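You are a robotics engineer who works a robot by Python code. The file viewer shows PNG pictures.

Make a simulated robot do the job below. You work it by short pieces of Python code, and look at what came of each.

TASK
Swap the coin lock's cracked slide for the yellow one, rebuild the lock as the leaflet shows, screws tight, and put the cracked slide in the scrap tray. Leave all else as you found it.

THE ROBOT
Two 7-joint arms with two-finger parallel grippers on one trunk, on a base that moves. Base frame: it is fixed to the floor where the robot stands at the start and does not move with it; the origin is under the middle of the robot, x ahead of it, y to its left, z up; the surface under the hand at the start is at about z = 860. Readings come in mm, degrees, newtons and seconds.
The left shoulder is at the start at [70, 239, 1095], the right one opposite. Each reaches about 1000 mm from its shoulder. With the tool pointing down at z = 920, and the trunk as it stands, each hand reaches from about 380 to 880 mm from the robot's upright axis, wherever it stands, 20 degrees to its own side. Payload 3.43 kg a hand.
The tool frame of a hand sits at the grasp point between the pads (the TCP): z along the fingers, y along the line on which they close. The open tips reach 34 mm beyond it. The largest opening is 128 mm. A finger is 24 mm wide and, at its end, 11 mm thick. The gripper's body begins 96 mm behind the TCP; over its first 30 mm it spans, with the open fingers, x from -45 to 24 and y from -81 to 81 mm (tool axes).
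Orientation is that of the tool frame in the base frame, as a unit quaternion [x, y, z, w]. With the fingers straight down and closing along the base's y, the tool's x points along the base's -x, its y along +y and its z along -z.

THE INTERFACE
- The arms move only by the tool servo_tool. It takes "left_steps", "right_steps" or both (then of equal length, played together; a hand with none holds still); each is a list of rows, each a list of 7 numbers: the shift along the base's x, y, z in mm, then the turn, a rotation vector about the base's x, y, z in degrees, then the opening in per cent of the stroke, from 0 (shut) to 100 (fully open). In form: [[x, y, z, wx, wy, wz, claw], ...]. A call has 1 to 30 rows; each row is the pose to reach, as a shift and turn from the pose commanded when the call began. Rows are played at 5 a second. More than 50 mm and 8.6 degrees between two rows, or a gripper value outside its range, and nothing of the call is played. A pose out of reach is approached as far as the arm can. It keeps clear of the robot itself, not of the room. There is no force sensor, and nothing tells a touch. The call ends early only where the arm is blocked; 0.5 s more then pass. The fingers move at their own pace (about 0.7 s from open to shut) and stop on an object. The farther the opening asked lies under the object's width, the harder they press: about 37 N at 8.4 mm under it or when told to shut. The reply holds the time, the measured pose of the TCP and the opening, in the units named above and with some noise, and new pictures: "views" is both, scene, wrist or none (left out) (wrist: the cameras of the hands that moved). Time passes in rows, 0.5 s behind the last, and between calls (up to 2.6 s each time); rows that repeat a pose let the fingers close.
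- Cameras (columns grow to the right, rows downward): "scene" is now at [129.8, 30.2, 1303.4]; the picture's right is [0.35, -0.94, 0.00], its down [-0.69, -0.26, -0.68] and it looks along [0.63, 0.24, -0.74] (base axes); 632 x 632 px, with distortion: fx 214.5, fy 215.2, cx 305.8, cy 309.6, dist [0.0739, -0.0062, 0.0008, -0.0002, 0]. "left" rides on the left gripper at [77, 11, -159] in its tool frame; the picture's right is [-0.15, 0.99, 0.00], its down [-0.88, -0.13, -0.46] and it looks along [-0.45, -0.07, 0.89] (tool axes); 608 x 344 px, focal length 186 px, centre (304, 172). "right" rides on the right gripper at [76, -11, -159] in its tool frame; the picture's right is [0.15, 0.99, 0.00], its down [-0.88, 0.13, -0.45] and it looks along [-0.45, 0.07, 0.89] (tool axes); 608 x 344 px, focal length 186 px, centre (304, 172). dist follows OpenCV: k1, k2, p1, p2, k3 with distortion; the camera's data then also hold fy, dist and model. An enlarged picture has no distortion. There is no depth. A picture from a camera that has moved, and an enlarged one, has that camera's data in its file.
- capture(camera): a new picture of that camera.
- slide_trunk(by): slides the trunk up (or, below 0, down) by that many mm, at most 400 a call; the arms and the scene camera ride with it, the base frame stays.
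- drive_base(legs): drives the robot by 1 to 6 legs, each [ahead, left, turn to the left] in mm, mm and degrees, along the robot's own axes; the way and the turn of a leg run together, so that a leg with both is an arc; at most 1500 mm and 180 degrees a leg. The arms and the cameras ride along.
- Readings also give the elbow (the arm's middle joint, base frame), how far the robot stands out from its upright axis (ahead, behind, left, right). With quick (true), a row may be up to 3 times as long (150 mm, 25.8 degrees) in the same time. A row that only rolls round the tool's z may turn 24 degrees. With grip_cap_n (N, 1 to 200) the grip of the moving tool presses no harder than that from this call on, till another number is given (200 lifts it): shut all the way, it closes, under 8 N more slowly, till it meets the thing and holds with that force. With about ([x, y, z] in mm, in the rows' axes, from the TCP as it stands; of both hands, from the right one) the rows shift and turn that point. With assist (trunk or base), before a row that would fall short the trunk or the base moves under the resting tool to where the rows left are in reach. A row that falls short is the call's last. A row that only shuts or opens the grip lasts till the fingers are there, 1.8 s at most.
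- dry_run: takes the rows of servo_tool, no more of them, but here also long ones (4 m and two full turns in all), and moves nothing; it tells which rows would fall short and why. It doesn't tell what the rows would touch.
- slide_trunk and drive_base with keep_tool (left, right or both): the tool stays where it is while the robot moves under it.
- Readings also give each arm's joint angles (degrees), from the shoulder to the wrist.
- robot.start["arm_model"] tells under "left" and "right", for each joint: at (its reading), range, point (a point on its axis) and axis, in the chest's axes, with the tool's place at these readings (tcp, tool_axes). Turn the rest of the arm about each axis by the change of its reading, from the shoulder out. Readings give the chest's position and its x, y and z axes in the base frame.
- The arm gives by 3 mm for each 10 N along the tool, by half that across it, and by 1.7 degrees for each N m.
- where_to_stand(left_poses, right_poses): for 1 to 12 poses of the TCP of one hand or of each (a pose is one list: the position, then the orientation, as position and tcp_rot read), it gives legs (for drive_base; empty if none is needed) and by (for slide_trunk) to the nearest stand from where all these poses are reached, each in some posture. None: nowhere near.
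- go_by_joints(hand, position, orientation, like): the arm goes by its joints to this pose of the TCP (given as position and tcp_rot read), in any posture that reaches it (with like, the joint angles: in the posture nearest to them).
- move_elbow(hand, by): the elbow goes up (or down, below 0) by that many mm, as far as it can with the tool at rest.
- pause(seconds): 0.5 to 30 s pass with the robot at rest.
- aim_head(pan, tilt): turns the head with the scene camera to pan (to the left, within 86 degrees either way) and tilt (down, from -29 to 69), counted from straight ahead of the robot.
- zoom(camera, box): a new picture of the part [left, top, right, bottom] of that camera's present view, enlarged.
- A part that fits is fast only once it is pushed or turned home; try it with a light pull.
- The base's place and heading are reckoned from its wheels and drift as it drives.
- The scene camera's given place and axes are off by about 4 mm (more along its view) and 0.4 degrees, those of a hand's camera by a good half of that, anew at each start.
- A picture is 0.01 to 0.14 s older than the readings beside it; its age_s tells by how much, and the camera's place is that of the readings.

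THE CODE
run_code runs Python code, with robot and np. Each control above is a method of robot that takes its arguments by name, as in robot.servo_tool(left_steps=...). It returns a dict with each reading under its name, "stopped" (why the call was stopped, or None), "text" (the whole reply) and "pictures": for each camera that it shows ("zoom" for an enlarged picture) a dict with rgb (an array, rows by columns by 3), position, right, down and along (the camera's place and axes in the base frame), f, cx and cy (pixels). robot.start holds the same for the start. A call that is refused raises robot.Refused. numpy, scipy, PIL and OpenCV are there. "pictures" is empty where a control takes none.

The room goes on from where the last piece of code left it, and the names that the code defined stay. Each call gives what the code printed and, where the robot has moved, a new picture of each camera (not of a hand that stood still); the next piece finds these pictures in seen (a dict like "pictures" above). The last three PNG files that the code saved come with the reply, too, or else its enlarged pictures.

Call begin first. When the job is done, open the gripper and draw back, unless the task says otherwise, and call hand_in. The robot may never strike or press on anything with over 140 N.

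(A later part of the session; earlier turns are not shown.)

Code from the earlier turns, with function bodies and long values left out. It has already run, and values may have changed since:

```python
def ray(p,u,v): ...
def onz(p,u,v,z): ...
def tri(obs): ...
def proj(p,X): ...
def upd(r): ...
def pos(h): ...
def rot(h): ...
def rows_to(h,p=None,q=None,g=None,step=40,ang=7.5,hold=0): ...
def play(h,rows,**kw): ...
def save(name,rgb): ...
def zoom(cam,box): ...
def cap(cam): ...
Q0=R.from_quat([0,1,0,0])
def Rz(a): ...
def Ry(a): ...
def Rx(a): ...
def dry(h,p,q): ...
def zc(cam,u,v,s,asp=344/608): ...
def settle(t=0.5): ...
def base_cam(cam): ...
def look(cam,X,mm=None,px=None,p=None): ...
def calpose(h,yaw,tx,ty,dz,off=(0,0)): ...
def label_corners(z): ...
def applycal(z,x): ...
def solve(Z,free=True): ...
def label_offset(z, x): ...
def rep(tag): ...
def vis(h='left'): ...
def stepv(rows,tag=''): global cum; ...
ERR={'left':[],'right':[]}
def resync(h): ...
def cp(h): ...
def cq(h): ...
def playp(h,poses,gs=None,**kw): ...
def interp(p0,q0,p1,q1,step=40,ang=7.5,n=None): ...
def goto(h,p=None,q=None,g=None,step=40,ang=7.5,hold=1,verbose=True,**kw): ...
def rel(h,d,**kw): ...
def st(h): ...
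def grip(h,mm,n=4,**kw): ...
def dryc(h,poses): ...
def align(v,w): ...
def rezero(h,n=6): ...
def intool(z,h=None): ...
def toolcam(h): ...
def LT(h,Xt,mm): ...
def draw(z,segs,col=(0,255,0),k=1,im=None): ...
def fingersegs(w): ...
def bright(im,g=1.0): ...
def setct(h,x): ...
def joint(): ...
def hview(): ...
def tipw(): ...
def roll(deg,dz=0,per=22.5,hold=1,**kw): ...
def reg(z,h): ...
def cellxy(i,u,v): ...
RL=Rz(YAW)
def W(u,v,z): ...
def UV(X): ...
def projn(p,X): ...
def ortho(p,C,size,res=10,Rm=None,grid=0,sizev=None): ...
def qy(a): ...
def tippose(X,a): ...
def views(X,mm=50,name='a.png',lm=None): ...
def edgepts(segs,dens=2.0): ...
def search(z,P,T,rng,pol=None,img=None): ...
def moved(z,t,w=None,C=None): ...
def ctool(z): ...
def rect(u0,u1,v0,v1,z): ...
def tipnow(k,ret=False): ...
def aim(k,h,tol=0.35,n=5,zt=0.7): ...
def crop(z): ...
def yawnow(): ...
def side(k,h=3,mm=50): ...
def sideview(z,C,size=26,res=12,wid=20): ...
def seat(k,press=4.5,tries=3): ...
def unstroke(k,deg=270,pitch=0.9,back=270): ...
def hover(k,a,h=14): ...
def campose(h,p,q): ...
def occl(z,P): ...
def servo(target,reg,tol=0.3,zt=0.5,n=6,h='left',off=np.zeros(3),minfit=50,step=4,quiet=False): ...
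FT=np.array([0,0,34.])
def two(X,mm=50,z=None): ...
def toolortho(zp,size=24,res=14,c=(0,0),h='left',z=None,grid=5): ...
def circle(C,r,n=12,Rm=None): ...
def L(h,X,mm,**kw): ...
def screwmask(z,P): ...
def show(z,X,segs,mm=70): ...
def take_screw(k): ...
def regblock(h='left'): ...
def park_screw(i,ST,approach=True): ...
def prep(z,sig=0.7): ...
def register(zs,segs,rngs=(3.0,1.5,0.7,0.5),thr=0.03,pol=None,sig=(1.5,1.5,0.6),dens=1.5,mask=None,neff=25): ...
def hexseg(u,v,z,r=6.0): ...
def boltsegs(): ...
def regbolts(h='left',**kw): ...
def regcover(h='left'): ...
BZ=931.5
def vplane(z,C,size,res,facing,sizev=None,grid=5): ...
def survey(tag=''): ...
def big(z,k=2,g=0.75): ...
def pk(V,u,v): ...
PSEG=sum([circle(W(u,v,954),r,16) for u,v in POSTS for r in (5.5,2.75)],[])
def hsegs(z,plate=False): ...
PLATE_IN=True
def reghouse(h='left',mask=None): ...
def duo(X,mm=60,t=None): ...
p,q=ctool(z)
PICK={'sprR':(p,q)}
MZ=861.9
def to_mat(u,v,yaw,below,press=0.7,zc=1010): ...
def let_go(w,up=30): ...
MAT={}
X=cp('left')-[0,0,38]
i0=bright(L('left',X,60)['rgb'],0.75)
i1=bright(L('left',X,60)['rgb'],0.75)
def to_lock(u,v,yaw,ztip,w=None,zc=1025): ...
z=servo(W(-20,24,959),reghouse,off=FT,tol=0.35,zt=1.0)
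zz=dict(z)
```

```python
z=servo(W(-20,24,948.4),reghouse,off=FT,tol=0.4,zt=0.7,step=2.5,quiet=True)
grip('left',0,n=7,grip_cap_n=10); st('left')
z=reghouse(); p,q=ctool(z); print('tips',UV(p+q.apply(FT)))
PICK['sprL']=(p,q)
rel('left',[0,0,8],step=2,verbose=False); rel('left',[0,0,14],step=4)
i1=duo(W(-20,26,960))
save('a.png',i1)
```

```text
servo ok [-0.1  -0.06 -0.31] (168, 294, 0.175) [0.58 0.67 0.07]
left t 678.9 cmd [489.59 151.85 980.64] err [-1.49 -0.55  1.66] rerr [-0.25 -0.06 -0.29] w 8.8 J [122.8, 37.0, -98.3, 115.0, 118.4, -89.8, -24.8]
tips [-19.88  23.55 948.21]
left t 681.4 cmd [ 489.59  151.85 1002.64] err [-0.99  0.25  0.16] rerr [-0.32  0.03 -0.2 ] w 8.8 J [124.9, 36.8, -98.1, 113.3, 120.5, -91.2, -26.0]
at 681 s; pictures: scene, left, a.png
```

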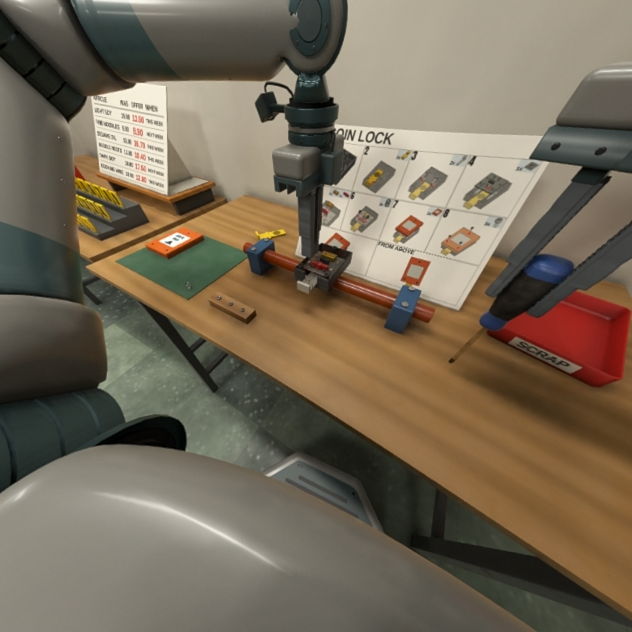

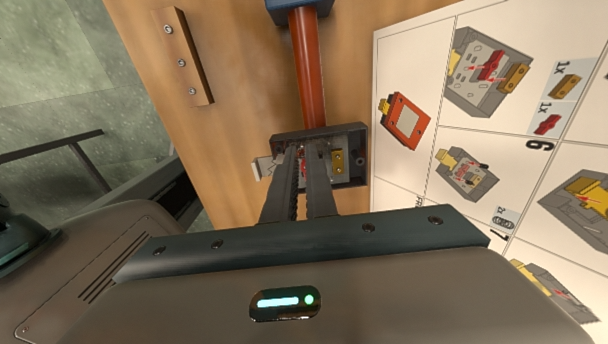

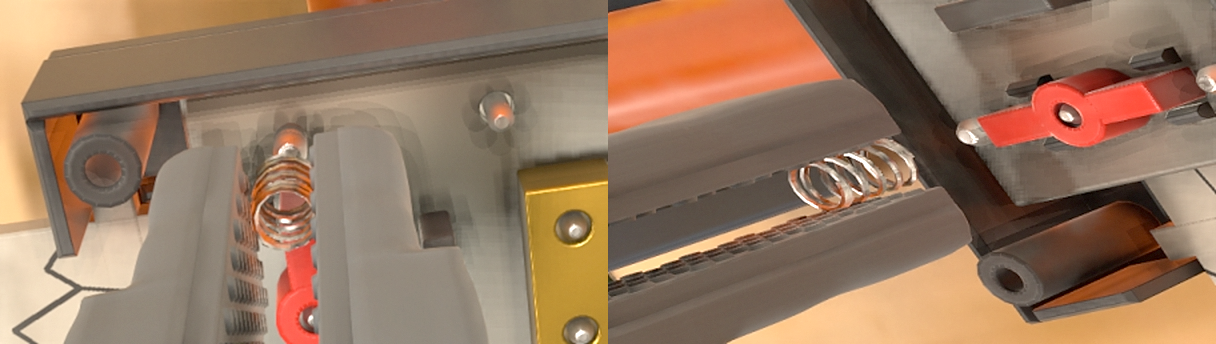

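```python
to_mat(-160,325,-90,8.0); MAT['sprL']=(cp('left'),cq('left'))
X=cp('left')-[0,0,38]
let_go(15)
save('b.png',look('scene',X,px=80)['rgb'])
to_lock(-20,0,0,985,42)
z=reghouse(); print(z['t'],z['fit'])
za=moved(L('left',W(-20,0,946),80),z['t'])
zr=L('right',W(0,0,948),250); zr=register(zr,hsegs(zr,True),dens=0.9,rngs=(2.5,1.2,0.6,0.4)); print(zr['t'],zr['fit'])
zb=moved(L('right',W(-20,0,946),80),zr['t'])
save('a.png',np.vstack([big(za),big(zb)]))
```

```text
err before [-0.06 -0.75 -0.6 ]
left t 690.2 cmd [407.29 473.31 903.8 ] err [-2.19 -0.51  0.2 ] rerr [-0.16  0.02 -0.2 ] w 8.8 J [122.0, 83.8, -101.5, 123.6, 104.4, -104.8, -59.5]
[-0.3  -0.43  0.12] (227, 419, 0.179)
[-0.1  -1.71 -0.54] (325, 494, 0.11)
at 700 s; pictures: scene, left, b.png, a.png
```

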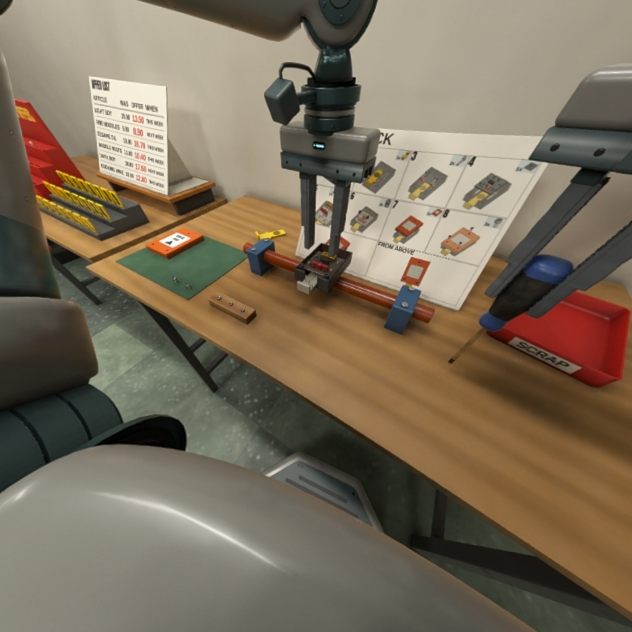

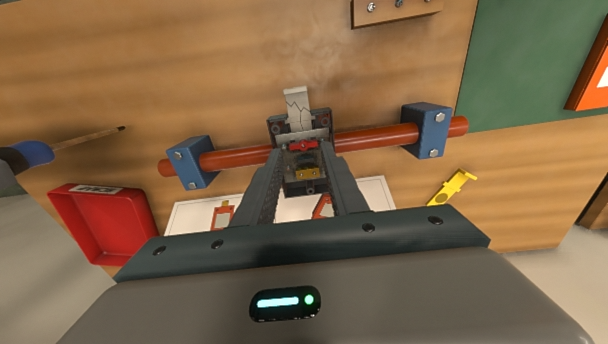

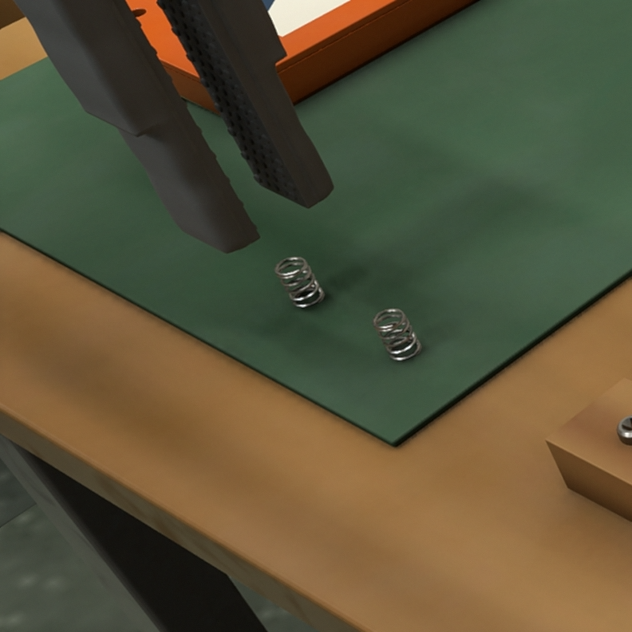

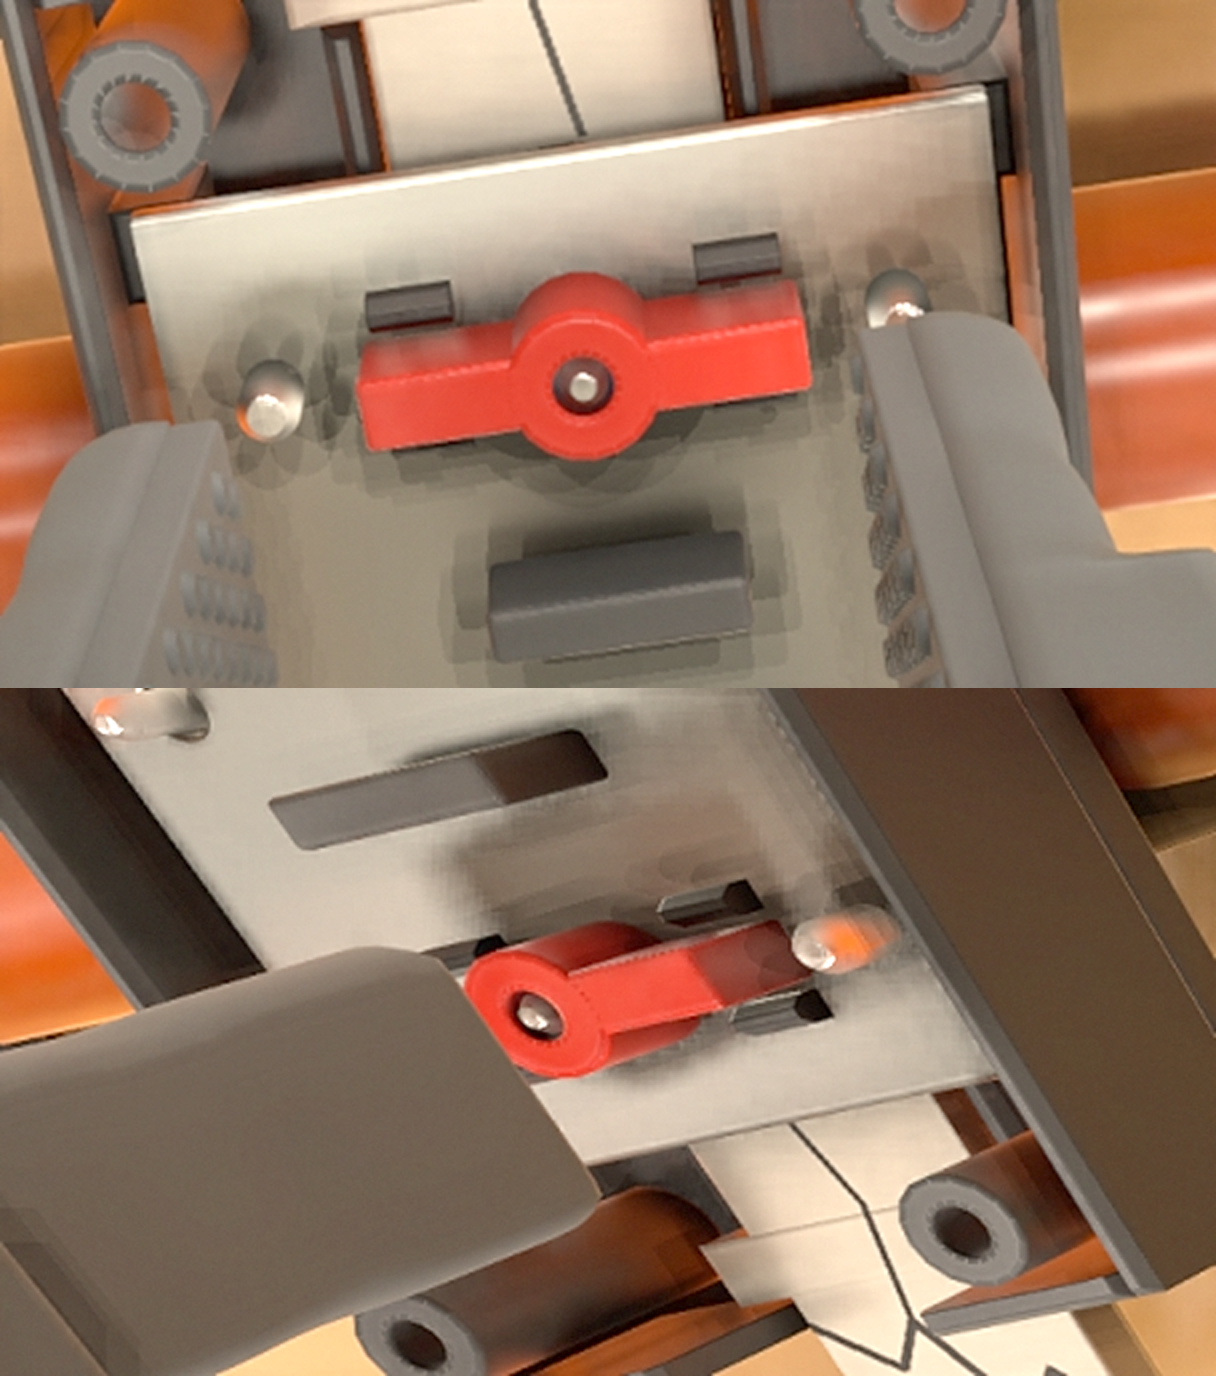

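```python
V=[za,zb]
for n,a_,b_ in [('pegR',(267,414),(813,948)),('rk1',(359,385),(722,1006)),('rk2',(369,451),(687,950)),('rkpeg',(582,386),(531,1012)),('lugtop',(370,310),(795,1007))]:
    X,e=tri([pk(V,*a_),pk(V,*b_)]); print(n,UV(X),e)
zb2=dict(zb); zb2['rgb']=bright(zb['rgb'],0.7)
save('a.png',np.hstack([vplane(zb2,W(-20,-26,945),24,20,[0,1,0],30),vplane(zb2,W(-20,-18,945),24,20,[0,1,0],30)]))
```

```text
pegR [-19.84 -26.08 946.67] [0.03, 0.03]
rk1 [-22.6 -17.8 950.5] [0.23, 0.23]
rk2 [-17.08 -18.02 950.59] [0.27, 0.27]
rkpeg [-19.71  -0.13 950.87] [0.05, 0.05]
lugtop [-25.48 -16.61 942.26] [0.37, 0.37]
at 700 s; pictures: a.png
```

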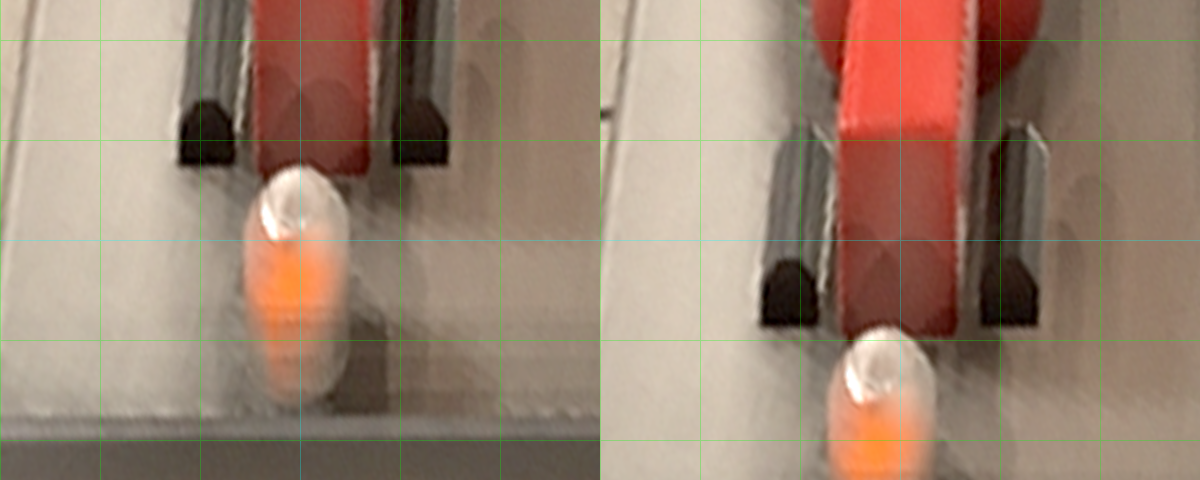

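```python
def hsegs(z,plate=False):
    c=UV(z['position']); s=list(PSEG); zt=947.6
    if c[1]<36: s.append((W(-56,39.9,zt),W(56,39.9,zt)))
    if c[1]>-36: s.append((W(-56,-39.9,zt),W(56,-39.9,zt)))
    if c[0]<54: s.append((W(57.7,-37,zt),W(57.7,37,zt)))
    if c[0]>-54: s+=[(W(-57.7,-37,zt),W(-57.7,-18,zt)),(W(-57.7,18,zt),W(-57.7,37,zt))]
    if plate: s+=[(W(35.6,-34,940.2),W(35.6,34,940.2))]
    return s
def regboth(mask=None):
    zs=[L('left',W(0,0,948),250)]+[L('left',W(0,s*180,BZ),135) for s in (1,-1)]
    return register(zs,hsegs(zs[0],PLATE_IN)+boltsegs(),dens=0.9,rngs=(2.5,1.2,0.6,0.4),sig=(1.5,1.5,0.8),mask=mask)
goto('left',W(-20,0,957+34),step=10,verbose=False)
z=servo(W(-20,0,955),regboth,off=FT,tol=0.4,zt=0.8)
print(reghouse()['t'],regbolts()['t'])
z=servo(W(-20,0,947.4),regboth,off=FT,tol=0.45,zt=0.4,step=2)
save('a.png',duo(W(-20,0,950),80))
```

```text
servo err [-0.38 -0.2   1.78] (286, 504, 0.143) [ 0.04 -0.07 -0.18]
  servo err [ 0.41 -0.28 -0.07] (256, 505, 0.194) [-0.81 -0.05 -1.05]
  servo err [-0.73 -0.35  0.06] (255, 504, 0.194) [-0.47  0.41 -0.2 ]
  servo err [ 0.21 -0.15 -0.84] (307, 504, 0.134) [-0.68 -0.08 -0.84]
  servo err [0.05 0.33 0.41] (305, 504, 0.166) [-0.03 -0.41 -0.45]
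[ 0.06 -0.47 -0.84] [ 0.07 -0.44 -0.27]
  servo err [0.06 0.33 8.01] (311, 504, 0.165) [-0.02 -0.42 -0.45]
  servo err [-0.68 -0.27  0.27] (304, 419, 0.121) [ 0.02 -0.23 -0.42]
  servo err [-0.63 -0.03  0.25] (302, 421, 0.122) [ 0.03 -0.22 -0.45]
  servo err [-0.08  0.4   0.4 ] (257, 423, 0.143) [ 0.1   0.37 -0.38]
at 706 s; pictures: scene, left, a.png
```

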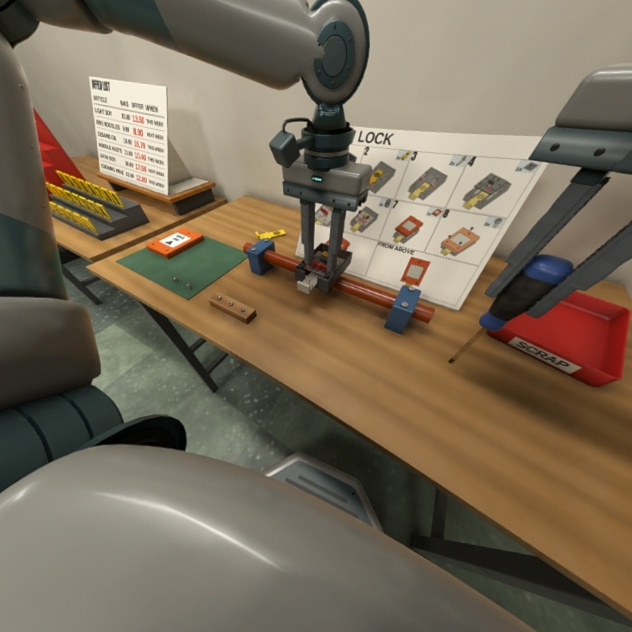

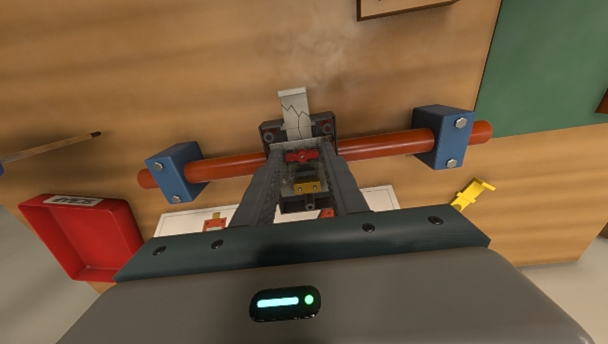

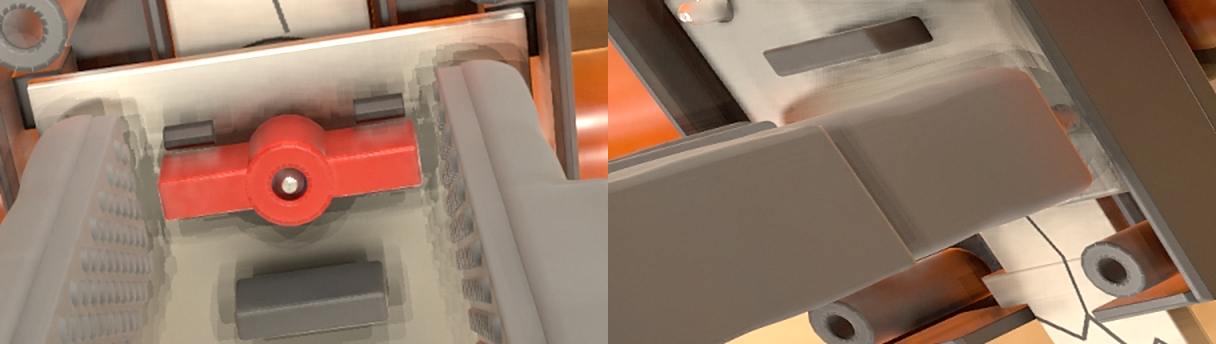

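```python
rel('left',[0,0,-0.8],verbose=False)
z=regboth(); p,q=ctool(z); print('tips',UV(p+q.apply(FT)))
grip('left',0,n=7,grip_cap_n=12); st('left')
z=regboth(); p,q=ctool(z); print('tips',UV(p+q.apply(FT))); PICK['rocker']=(p,q)
i0=bright(LT('left',[0,0,33],70)['rgb'],0.75)
rel('left',[0,0,6],step=1.5,verbose=False); i1=bright(LT('left',[0,0,33],70)['rgb'],0.75)
rel('left',[0,0,16],step=3)
save('a.png',np.vstack([np.hstack([i0,i1]),duo(W(-20,0,960),80)]))
```

```text
tips [-20.05   0.39 947.8 ]
left t 708.2 cmd [486.18 128.42 981.05] err [-0.68 -0.02  1.25] rerr [ 0.11 -0.01 -0.35] w 35.2 J [136.0, 30.6, -115.5, 114.7, 125.9, -76.7, 59.9]
tips [-19.34   0.28 947.77]
left t 711.1 cmd [ 486.18  128.42 1003.05] err [-0.88 -1.72  0.85] rerr [ 0.23 -0.02 -0.35] w 35.2 J [137.1, 30.5, -114.2, 112.9, 127.6, -79.1, 59.0]
at 711 s; pictures: scene, left, a.png
```

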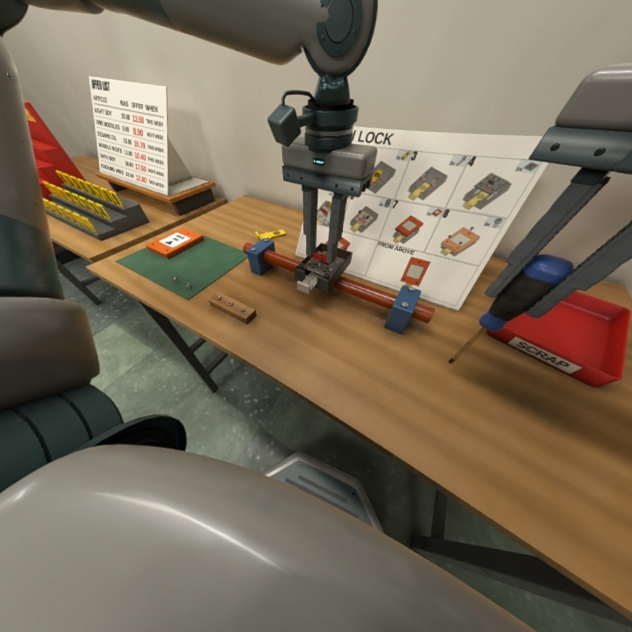

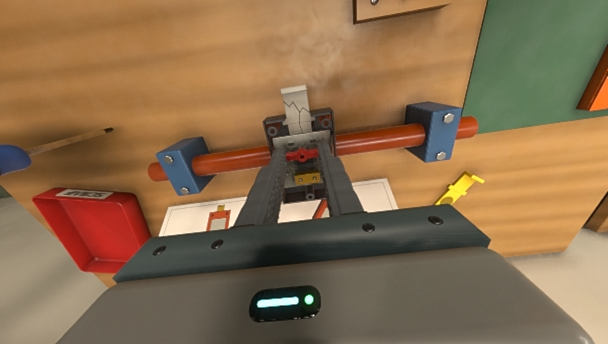

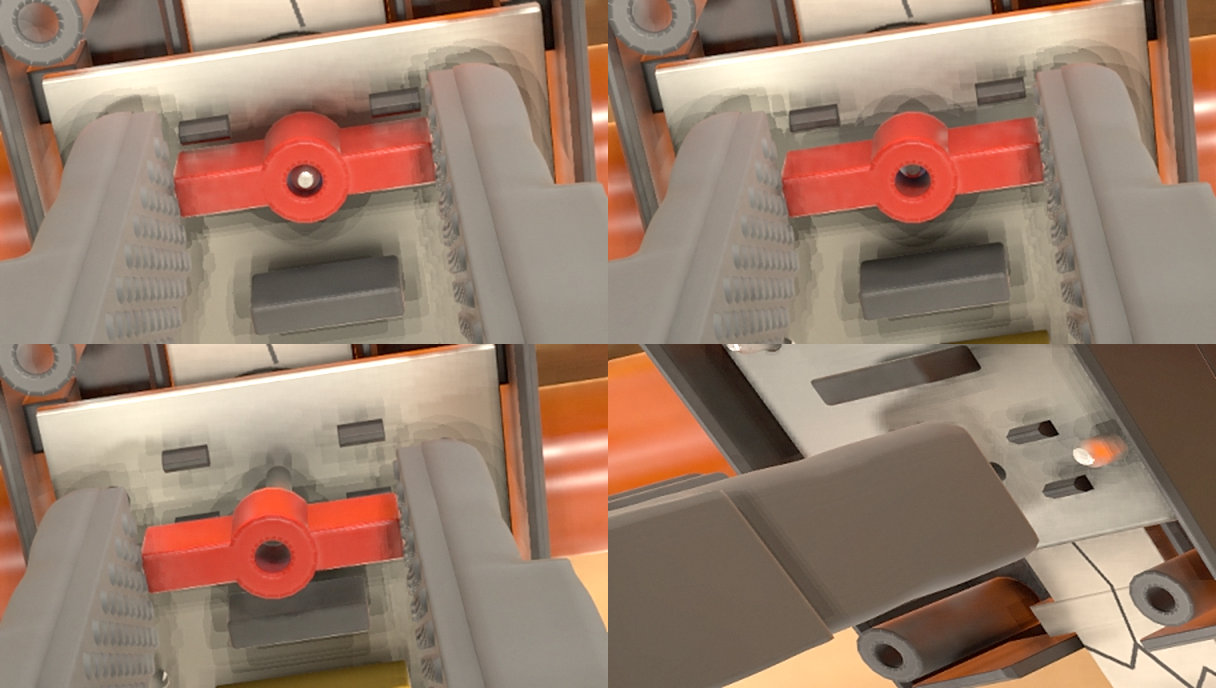

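```python
to_mat(-160,390,0,7.5); MAT['rocker']=(cp('left'),cq('left'))
X=cp('left')-[0,0,38]
let_go(42)
save('b.png',look('scene',X,px=80)['rgb'])
to_lock(24,0,0,962,38)
z=servo(W(24,0,955),regboth,off=FT,tol=0.4,zt=0.8,quiet=True)
save('a.png',duo(W(21,0,950),80))
```

```text
err before [-0.99 -0.92  0.2 ]
left t 720.1 cmd [419.33 537.19 902.5 ] err [-1.23 -2.29  1.6 ] rerr [-0.01 -0.11 -0.35] w 35.2 J [141.5, 86.2, -122.7, 115.0, 100.6, -105.4, 18.4]
  servo ok [-0.08 -0.16  0.12] (322, 591, 0.169) [ 0.08  0.54 -0.87]
at 732 s; pictures: scene, left, b.png, a.png
```

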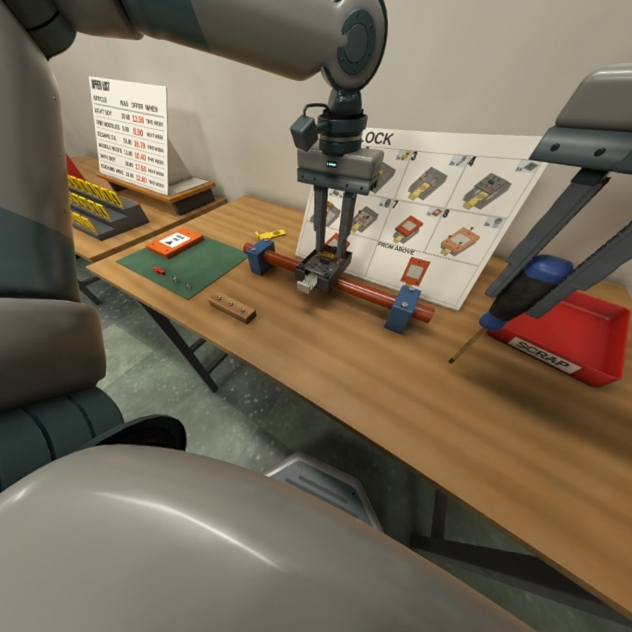

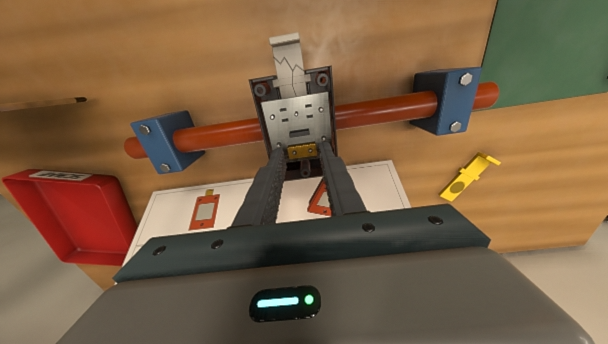

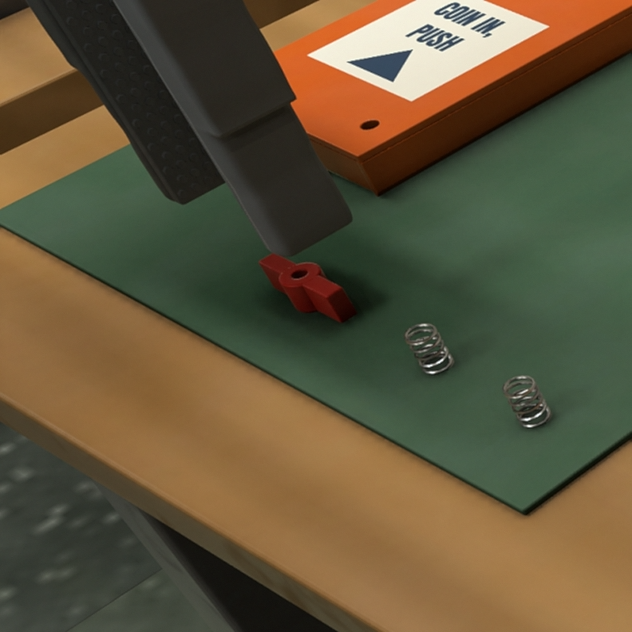

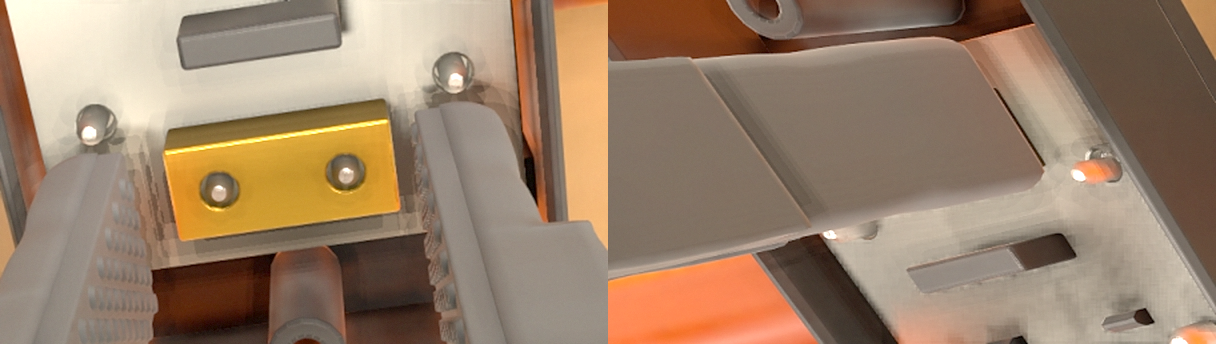

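```python
z=servo(W(27.6,0,953),regboth,off=FT,tol=0.5,zt=1.0,quiet=True)
z=servo(W(27.6,0,944.8),regboth,off=FT,tol=0.45,zt=0.7,step=2,quiet=True)
grip('left',0,n=7,grip_cap_n=12); st('left')
z=regboth(); p,q=ctool(z); print('tips',UV(p+q.apply(FT))); PICK['block']=(p,q)
i0=bright(LT('left',[6,0,33],70)['rgb'],0.75)
rel('left',[0,0,6],step=1.5,verbose=False); i1=bright(LT('left',[6,0,33],70)['rgb'],0.75)
rel('left',[0,0,16],step=3)
save('a.png',np.vstack([np.hstack([i0,i1]),duo(W(21,0,958),80)]))
```

```text
servo ok [-0.09  0.11  0.43] (337, 591, 0.179) [ 0.03 -0.13 -0.44]
  servo ok [-0.13  0.2  -0.56] (356, 584, 0.148) [ 0.34 -0.49 -1.5 ]
left t 737.5 cmd [532.68 119.42 979.18] err [-2.08 -1.02  0.12] rerr [-0.1   0.12 -0.11] w 31.2 J [132.4, 27.9, -115.6, 106.4, 125.0, -78.3, 55.4]
tips [ 27.72  -0.3  944.6 ]
left t 740.2 cmd [ 532.68  119.42 1001.18] err [-0.28 -0.92 -0.58] rerr [-0.1   0.12 -0.11] w 31.2 J [133.5, 27.9, -114.3, 104.5, 126.5, -80.9, 54.4]
at 740 s; pictures: scene, left, a.png
```

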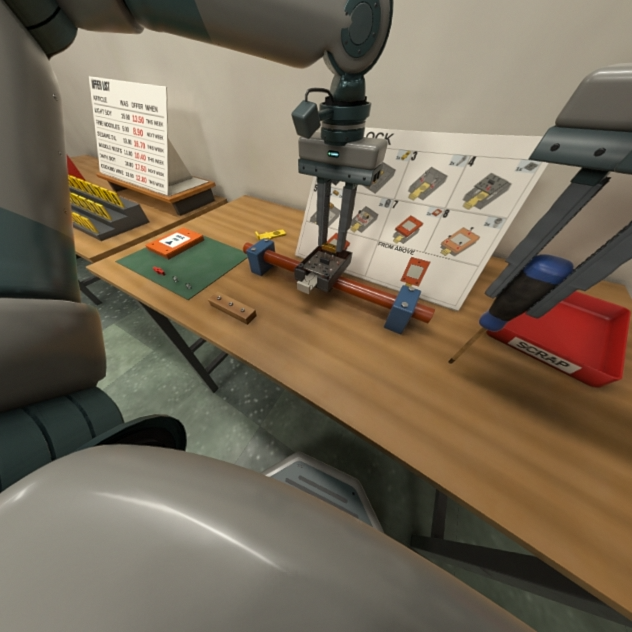

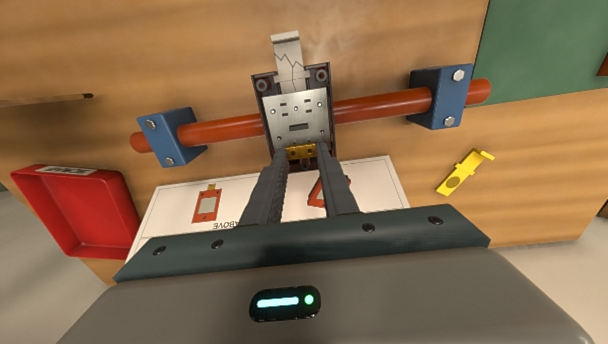

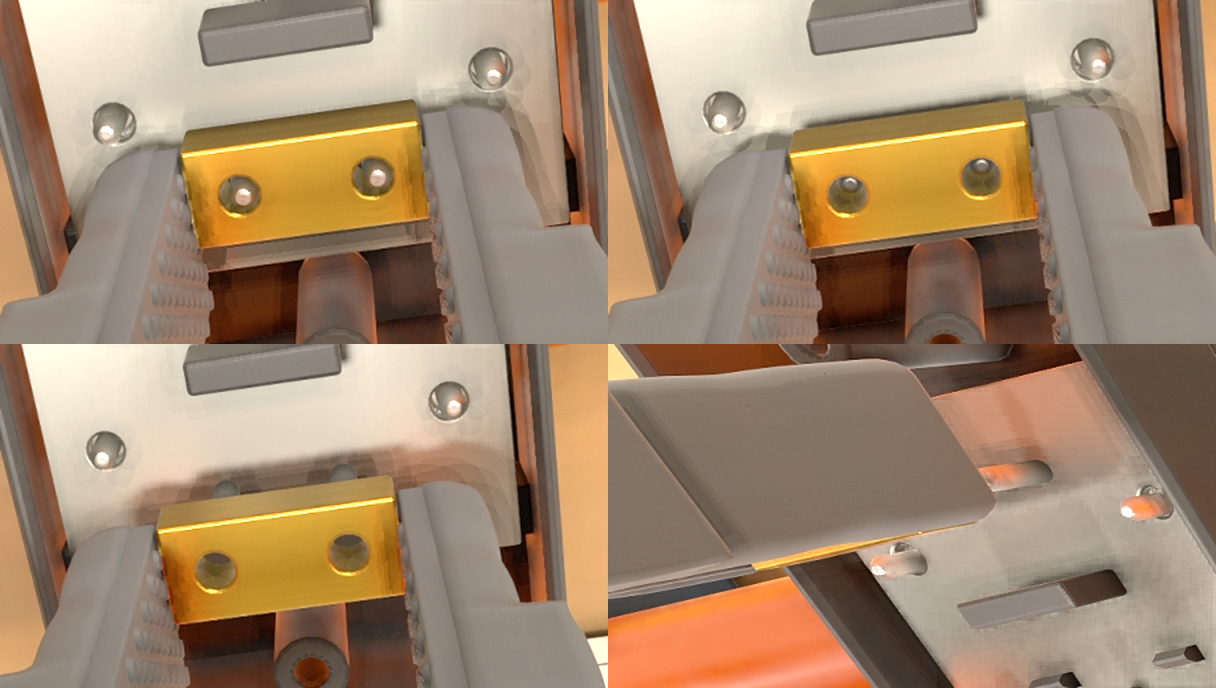

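```python
to_mat(-152,470,0,4.4); MAT['block']=(cp('left'),cq('left'))
X=cp('left')-[0,0,38]
let_go(38)
save('b.png',look('scene',X,px=80)['rgb'])
to_lock(0.4,0,-90,962,11)
z=servo(W(0.4,0,955),reghouse,off=FT,tol=0.35,zt=0.8,quiet=True)
PLATE_REF=[moved(L('left',W(0,0,940),190),z['t'])]
z=servo(W(0.4,0,943.5),reghouse,off=FT,tol=0.35,zt=0.8,quiet=True,step=2.5)
save('a.png',duo(W(0,0,948),80))
```

```text
err before [-1.1  -1.32 -0.1 ]
left t 750.2 cmd [442.   614.32 899.7 ] err [ 0.5  -2.22  1.6 ] rerr [-0.11  0.01 -0.11] w 31.2 J [141.3, 86.1, -124.1, 101.4, 96.6, -106.0, 4.3]
  servo ok [ 0.08 -0.33 -0.8 ] (159, 287, 0.177) [-0.37  0.07 -1.44]
  servo ok [ 0.11 -0.11 -0.13] (186, 281, 0.133) [ 0.02  0.02 -0.74]
at 764 s; pictures: scene, left, b.png, a.png
```

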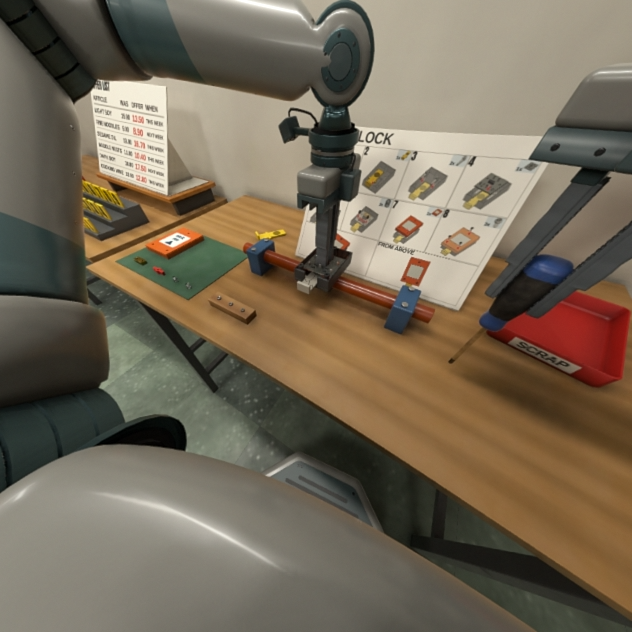

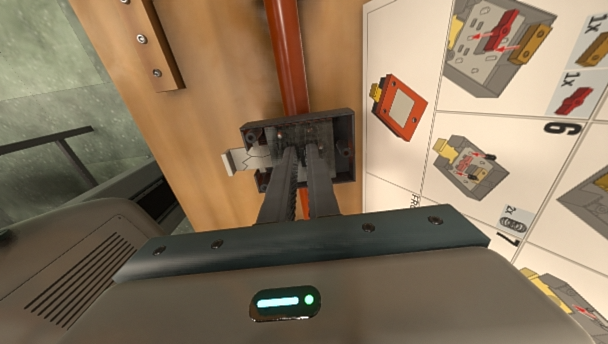

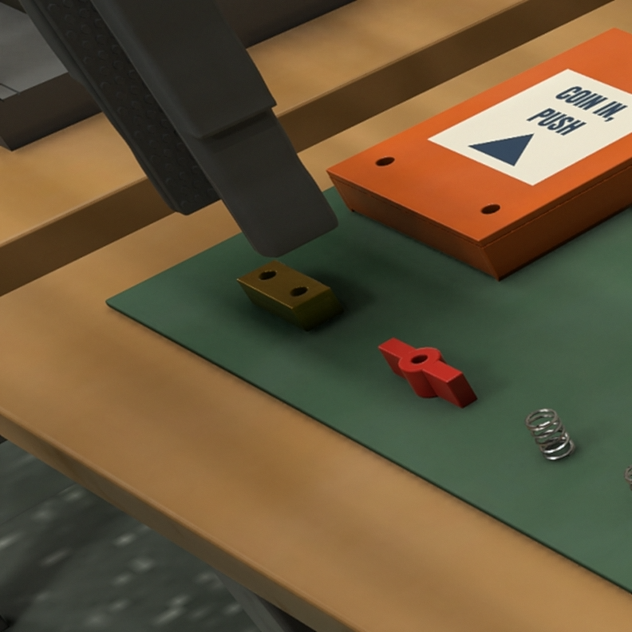

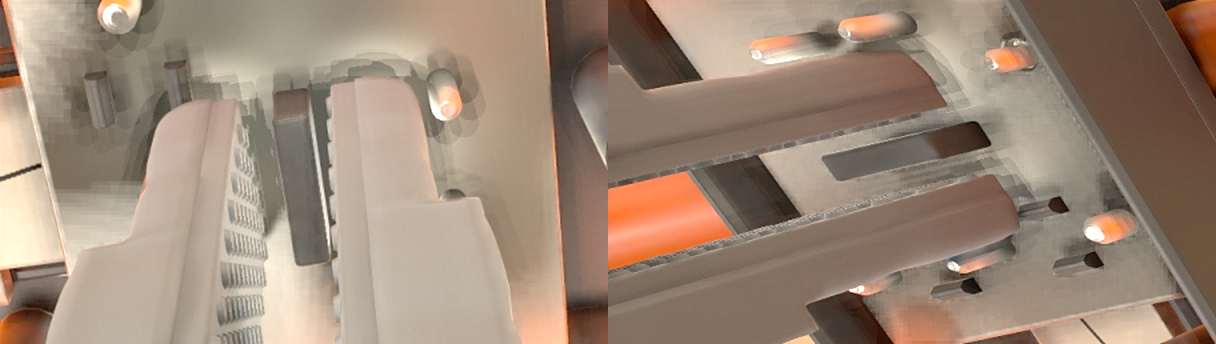

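```python
grip('left',0,n=7,grip_cap_n=20); st('left')
z=reghouse(); p,q=ctool(z); print('tips',UV(p+q.apply(FT)),(q*qy(-90).inv()).as_rotvec(degrees=True)); PICK['plate']=(p,q)
PLATE_REF.append(moved(L('left',W(0,0,940),190),z['t']))
PLATE_T0=LT('left',[0,0,37],160)
rel('left',[0,0,4],step=1,verbose=False); i0=duo(W(0,0,948),130)
rel('left',[0,0,6],step=1.5,verbose=False); rel('left',[0,0,16],step=3)
save('a.png',np.vstack([i0,duo(W(0,0,958),130)]))
```

```text
left t 766.2 cmd [505.52 125.01 978.65] err [-1.52 -0.21 -1.05] rerr [-0.16  0.02  0.12] w 4.4 J [127.7, 32.0, -106.4, 111.7, 121.0, -83.4, -27.3]
tips [  0.26   0.2  943.81] [-0.13 -0.14  0.07]
left t 770.1 cmd [ 505.52  125.01 1004.65] err [-1.42  0.19  0.65] rerr [-0.16  0.02  0.12] w 4.4 J [129.9, 31.6, -105.8, 109.2, 123.6, -85.6, -29.0]
at 770 s; pictures: scene, left, a.png
```

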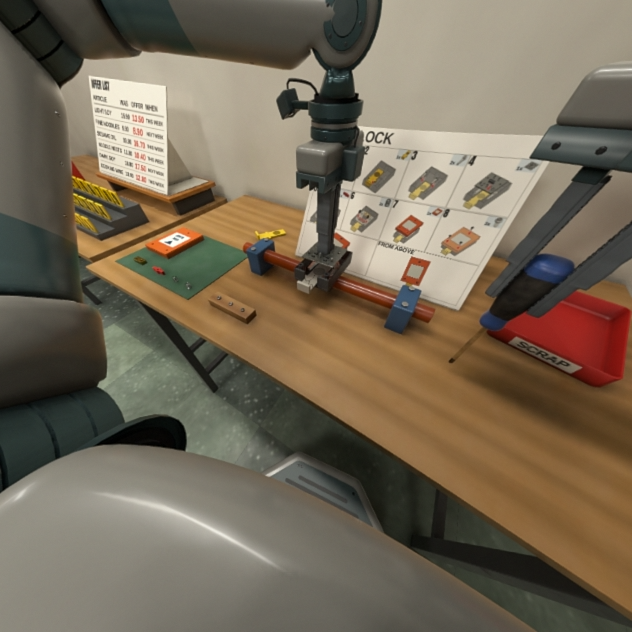

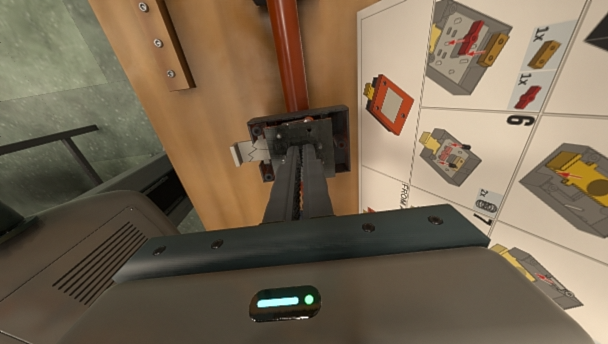

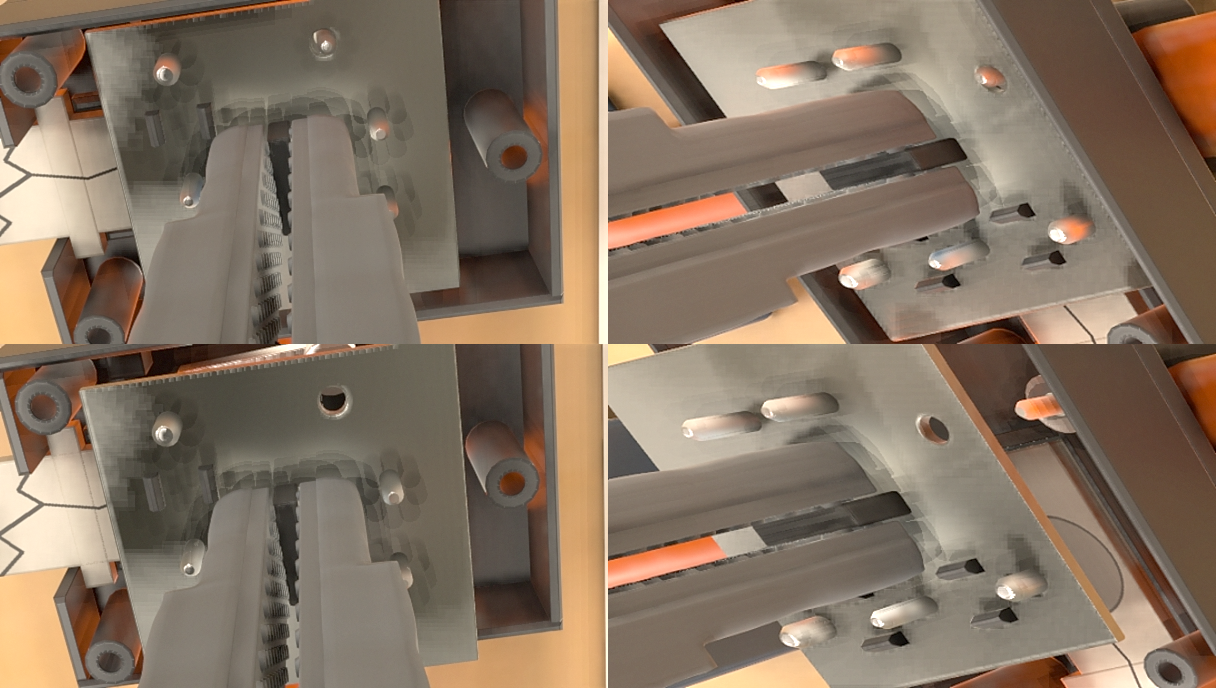

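```python
to_mat(-88,298,-90,5.6); MAT['plate']=(cp('left'),cq('left'))
X=cp('left')-[0,0,38]
let_go(11)
PLATE_IN=False
to_lock(50,0,0,996,128,zc=1030)
def survey(tag=''):
    z=regboth(); print(tag,z['t'],z['fit']); 
    zz=moved(L('left',W(-15,0,930),280),z['t']); za=moved(L('left',W(-50,0,930),135),z['t']); zb=moved(L('left',W(5,0,930),135),z['t'])
    return zz,za,zb
SV=[survey()]
zr=L('right',W(0,0,948),250); zr=register(zr,hsegs(zr),dens=0.9,rngs=(2.5,1.2,0.6,0.4)); print(zr['t'],zr['fit'])
RV1=[moved(L('right',W(-60,0,935),110),zr['t']),moved(L('right',W(-5,10,935),110),zr['t'])]
goto('left',W(-40,0,1010),RL*Ry(-15)*Q0); SV.append(survey())
save('a.png',np.vstack([big(h,g=0.6) for h in SV[0][1:]]))
save('b.png',np.vstack([big(h,g=0.6) for h in SV[1][1:]]))
save('c.png',np.vstack([big(h,g=0.6) for h in RV1]))
```

```text
err before [-0.81 -0.25  0.17]
left t 778.6 cmd [473.05 433.45 900.63] err [-2.05 -0.55  3.57] rerr [-0.16  0.02  0.28] w 4.4 J [127.0, 72.3, -113.3, 117.0, 105.1, -95.9, -57.3]
 [-0.19  0.75 -0.53] (395, 636, 0.177)
[ 0.26 -1.91 -1.12] (177, 372, 0.158)
left t 789.4 cmd [ 465.04  131.71 1010.  ] err [ 0.16 -0.11 -3.1 ] rerr [-0.23  0.01  0.11] w 127.4 J [147.7, 33.2, -119.4, 126.5, 118.4, -65.6, 68.0]
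 [0.43 0.23 0.26] (355, 599, 0.141)
at 789 s; pictures: scene, left, a.png, b.png, c.png
```

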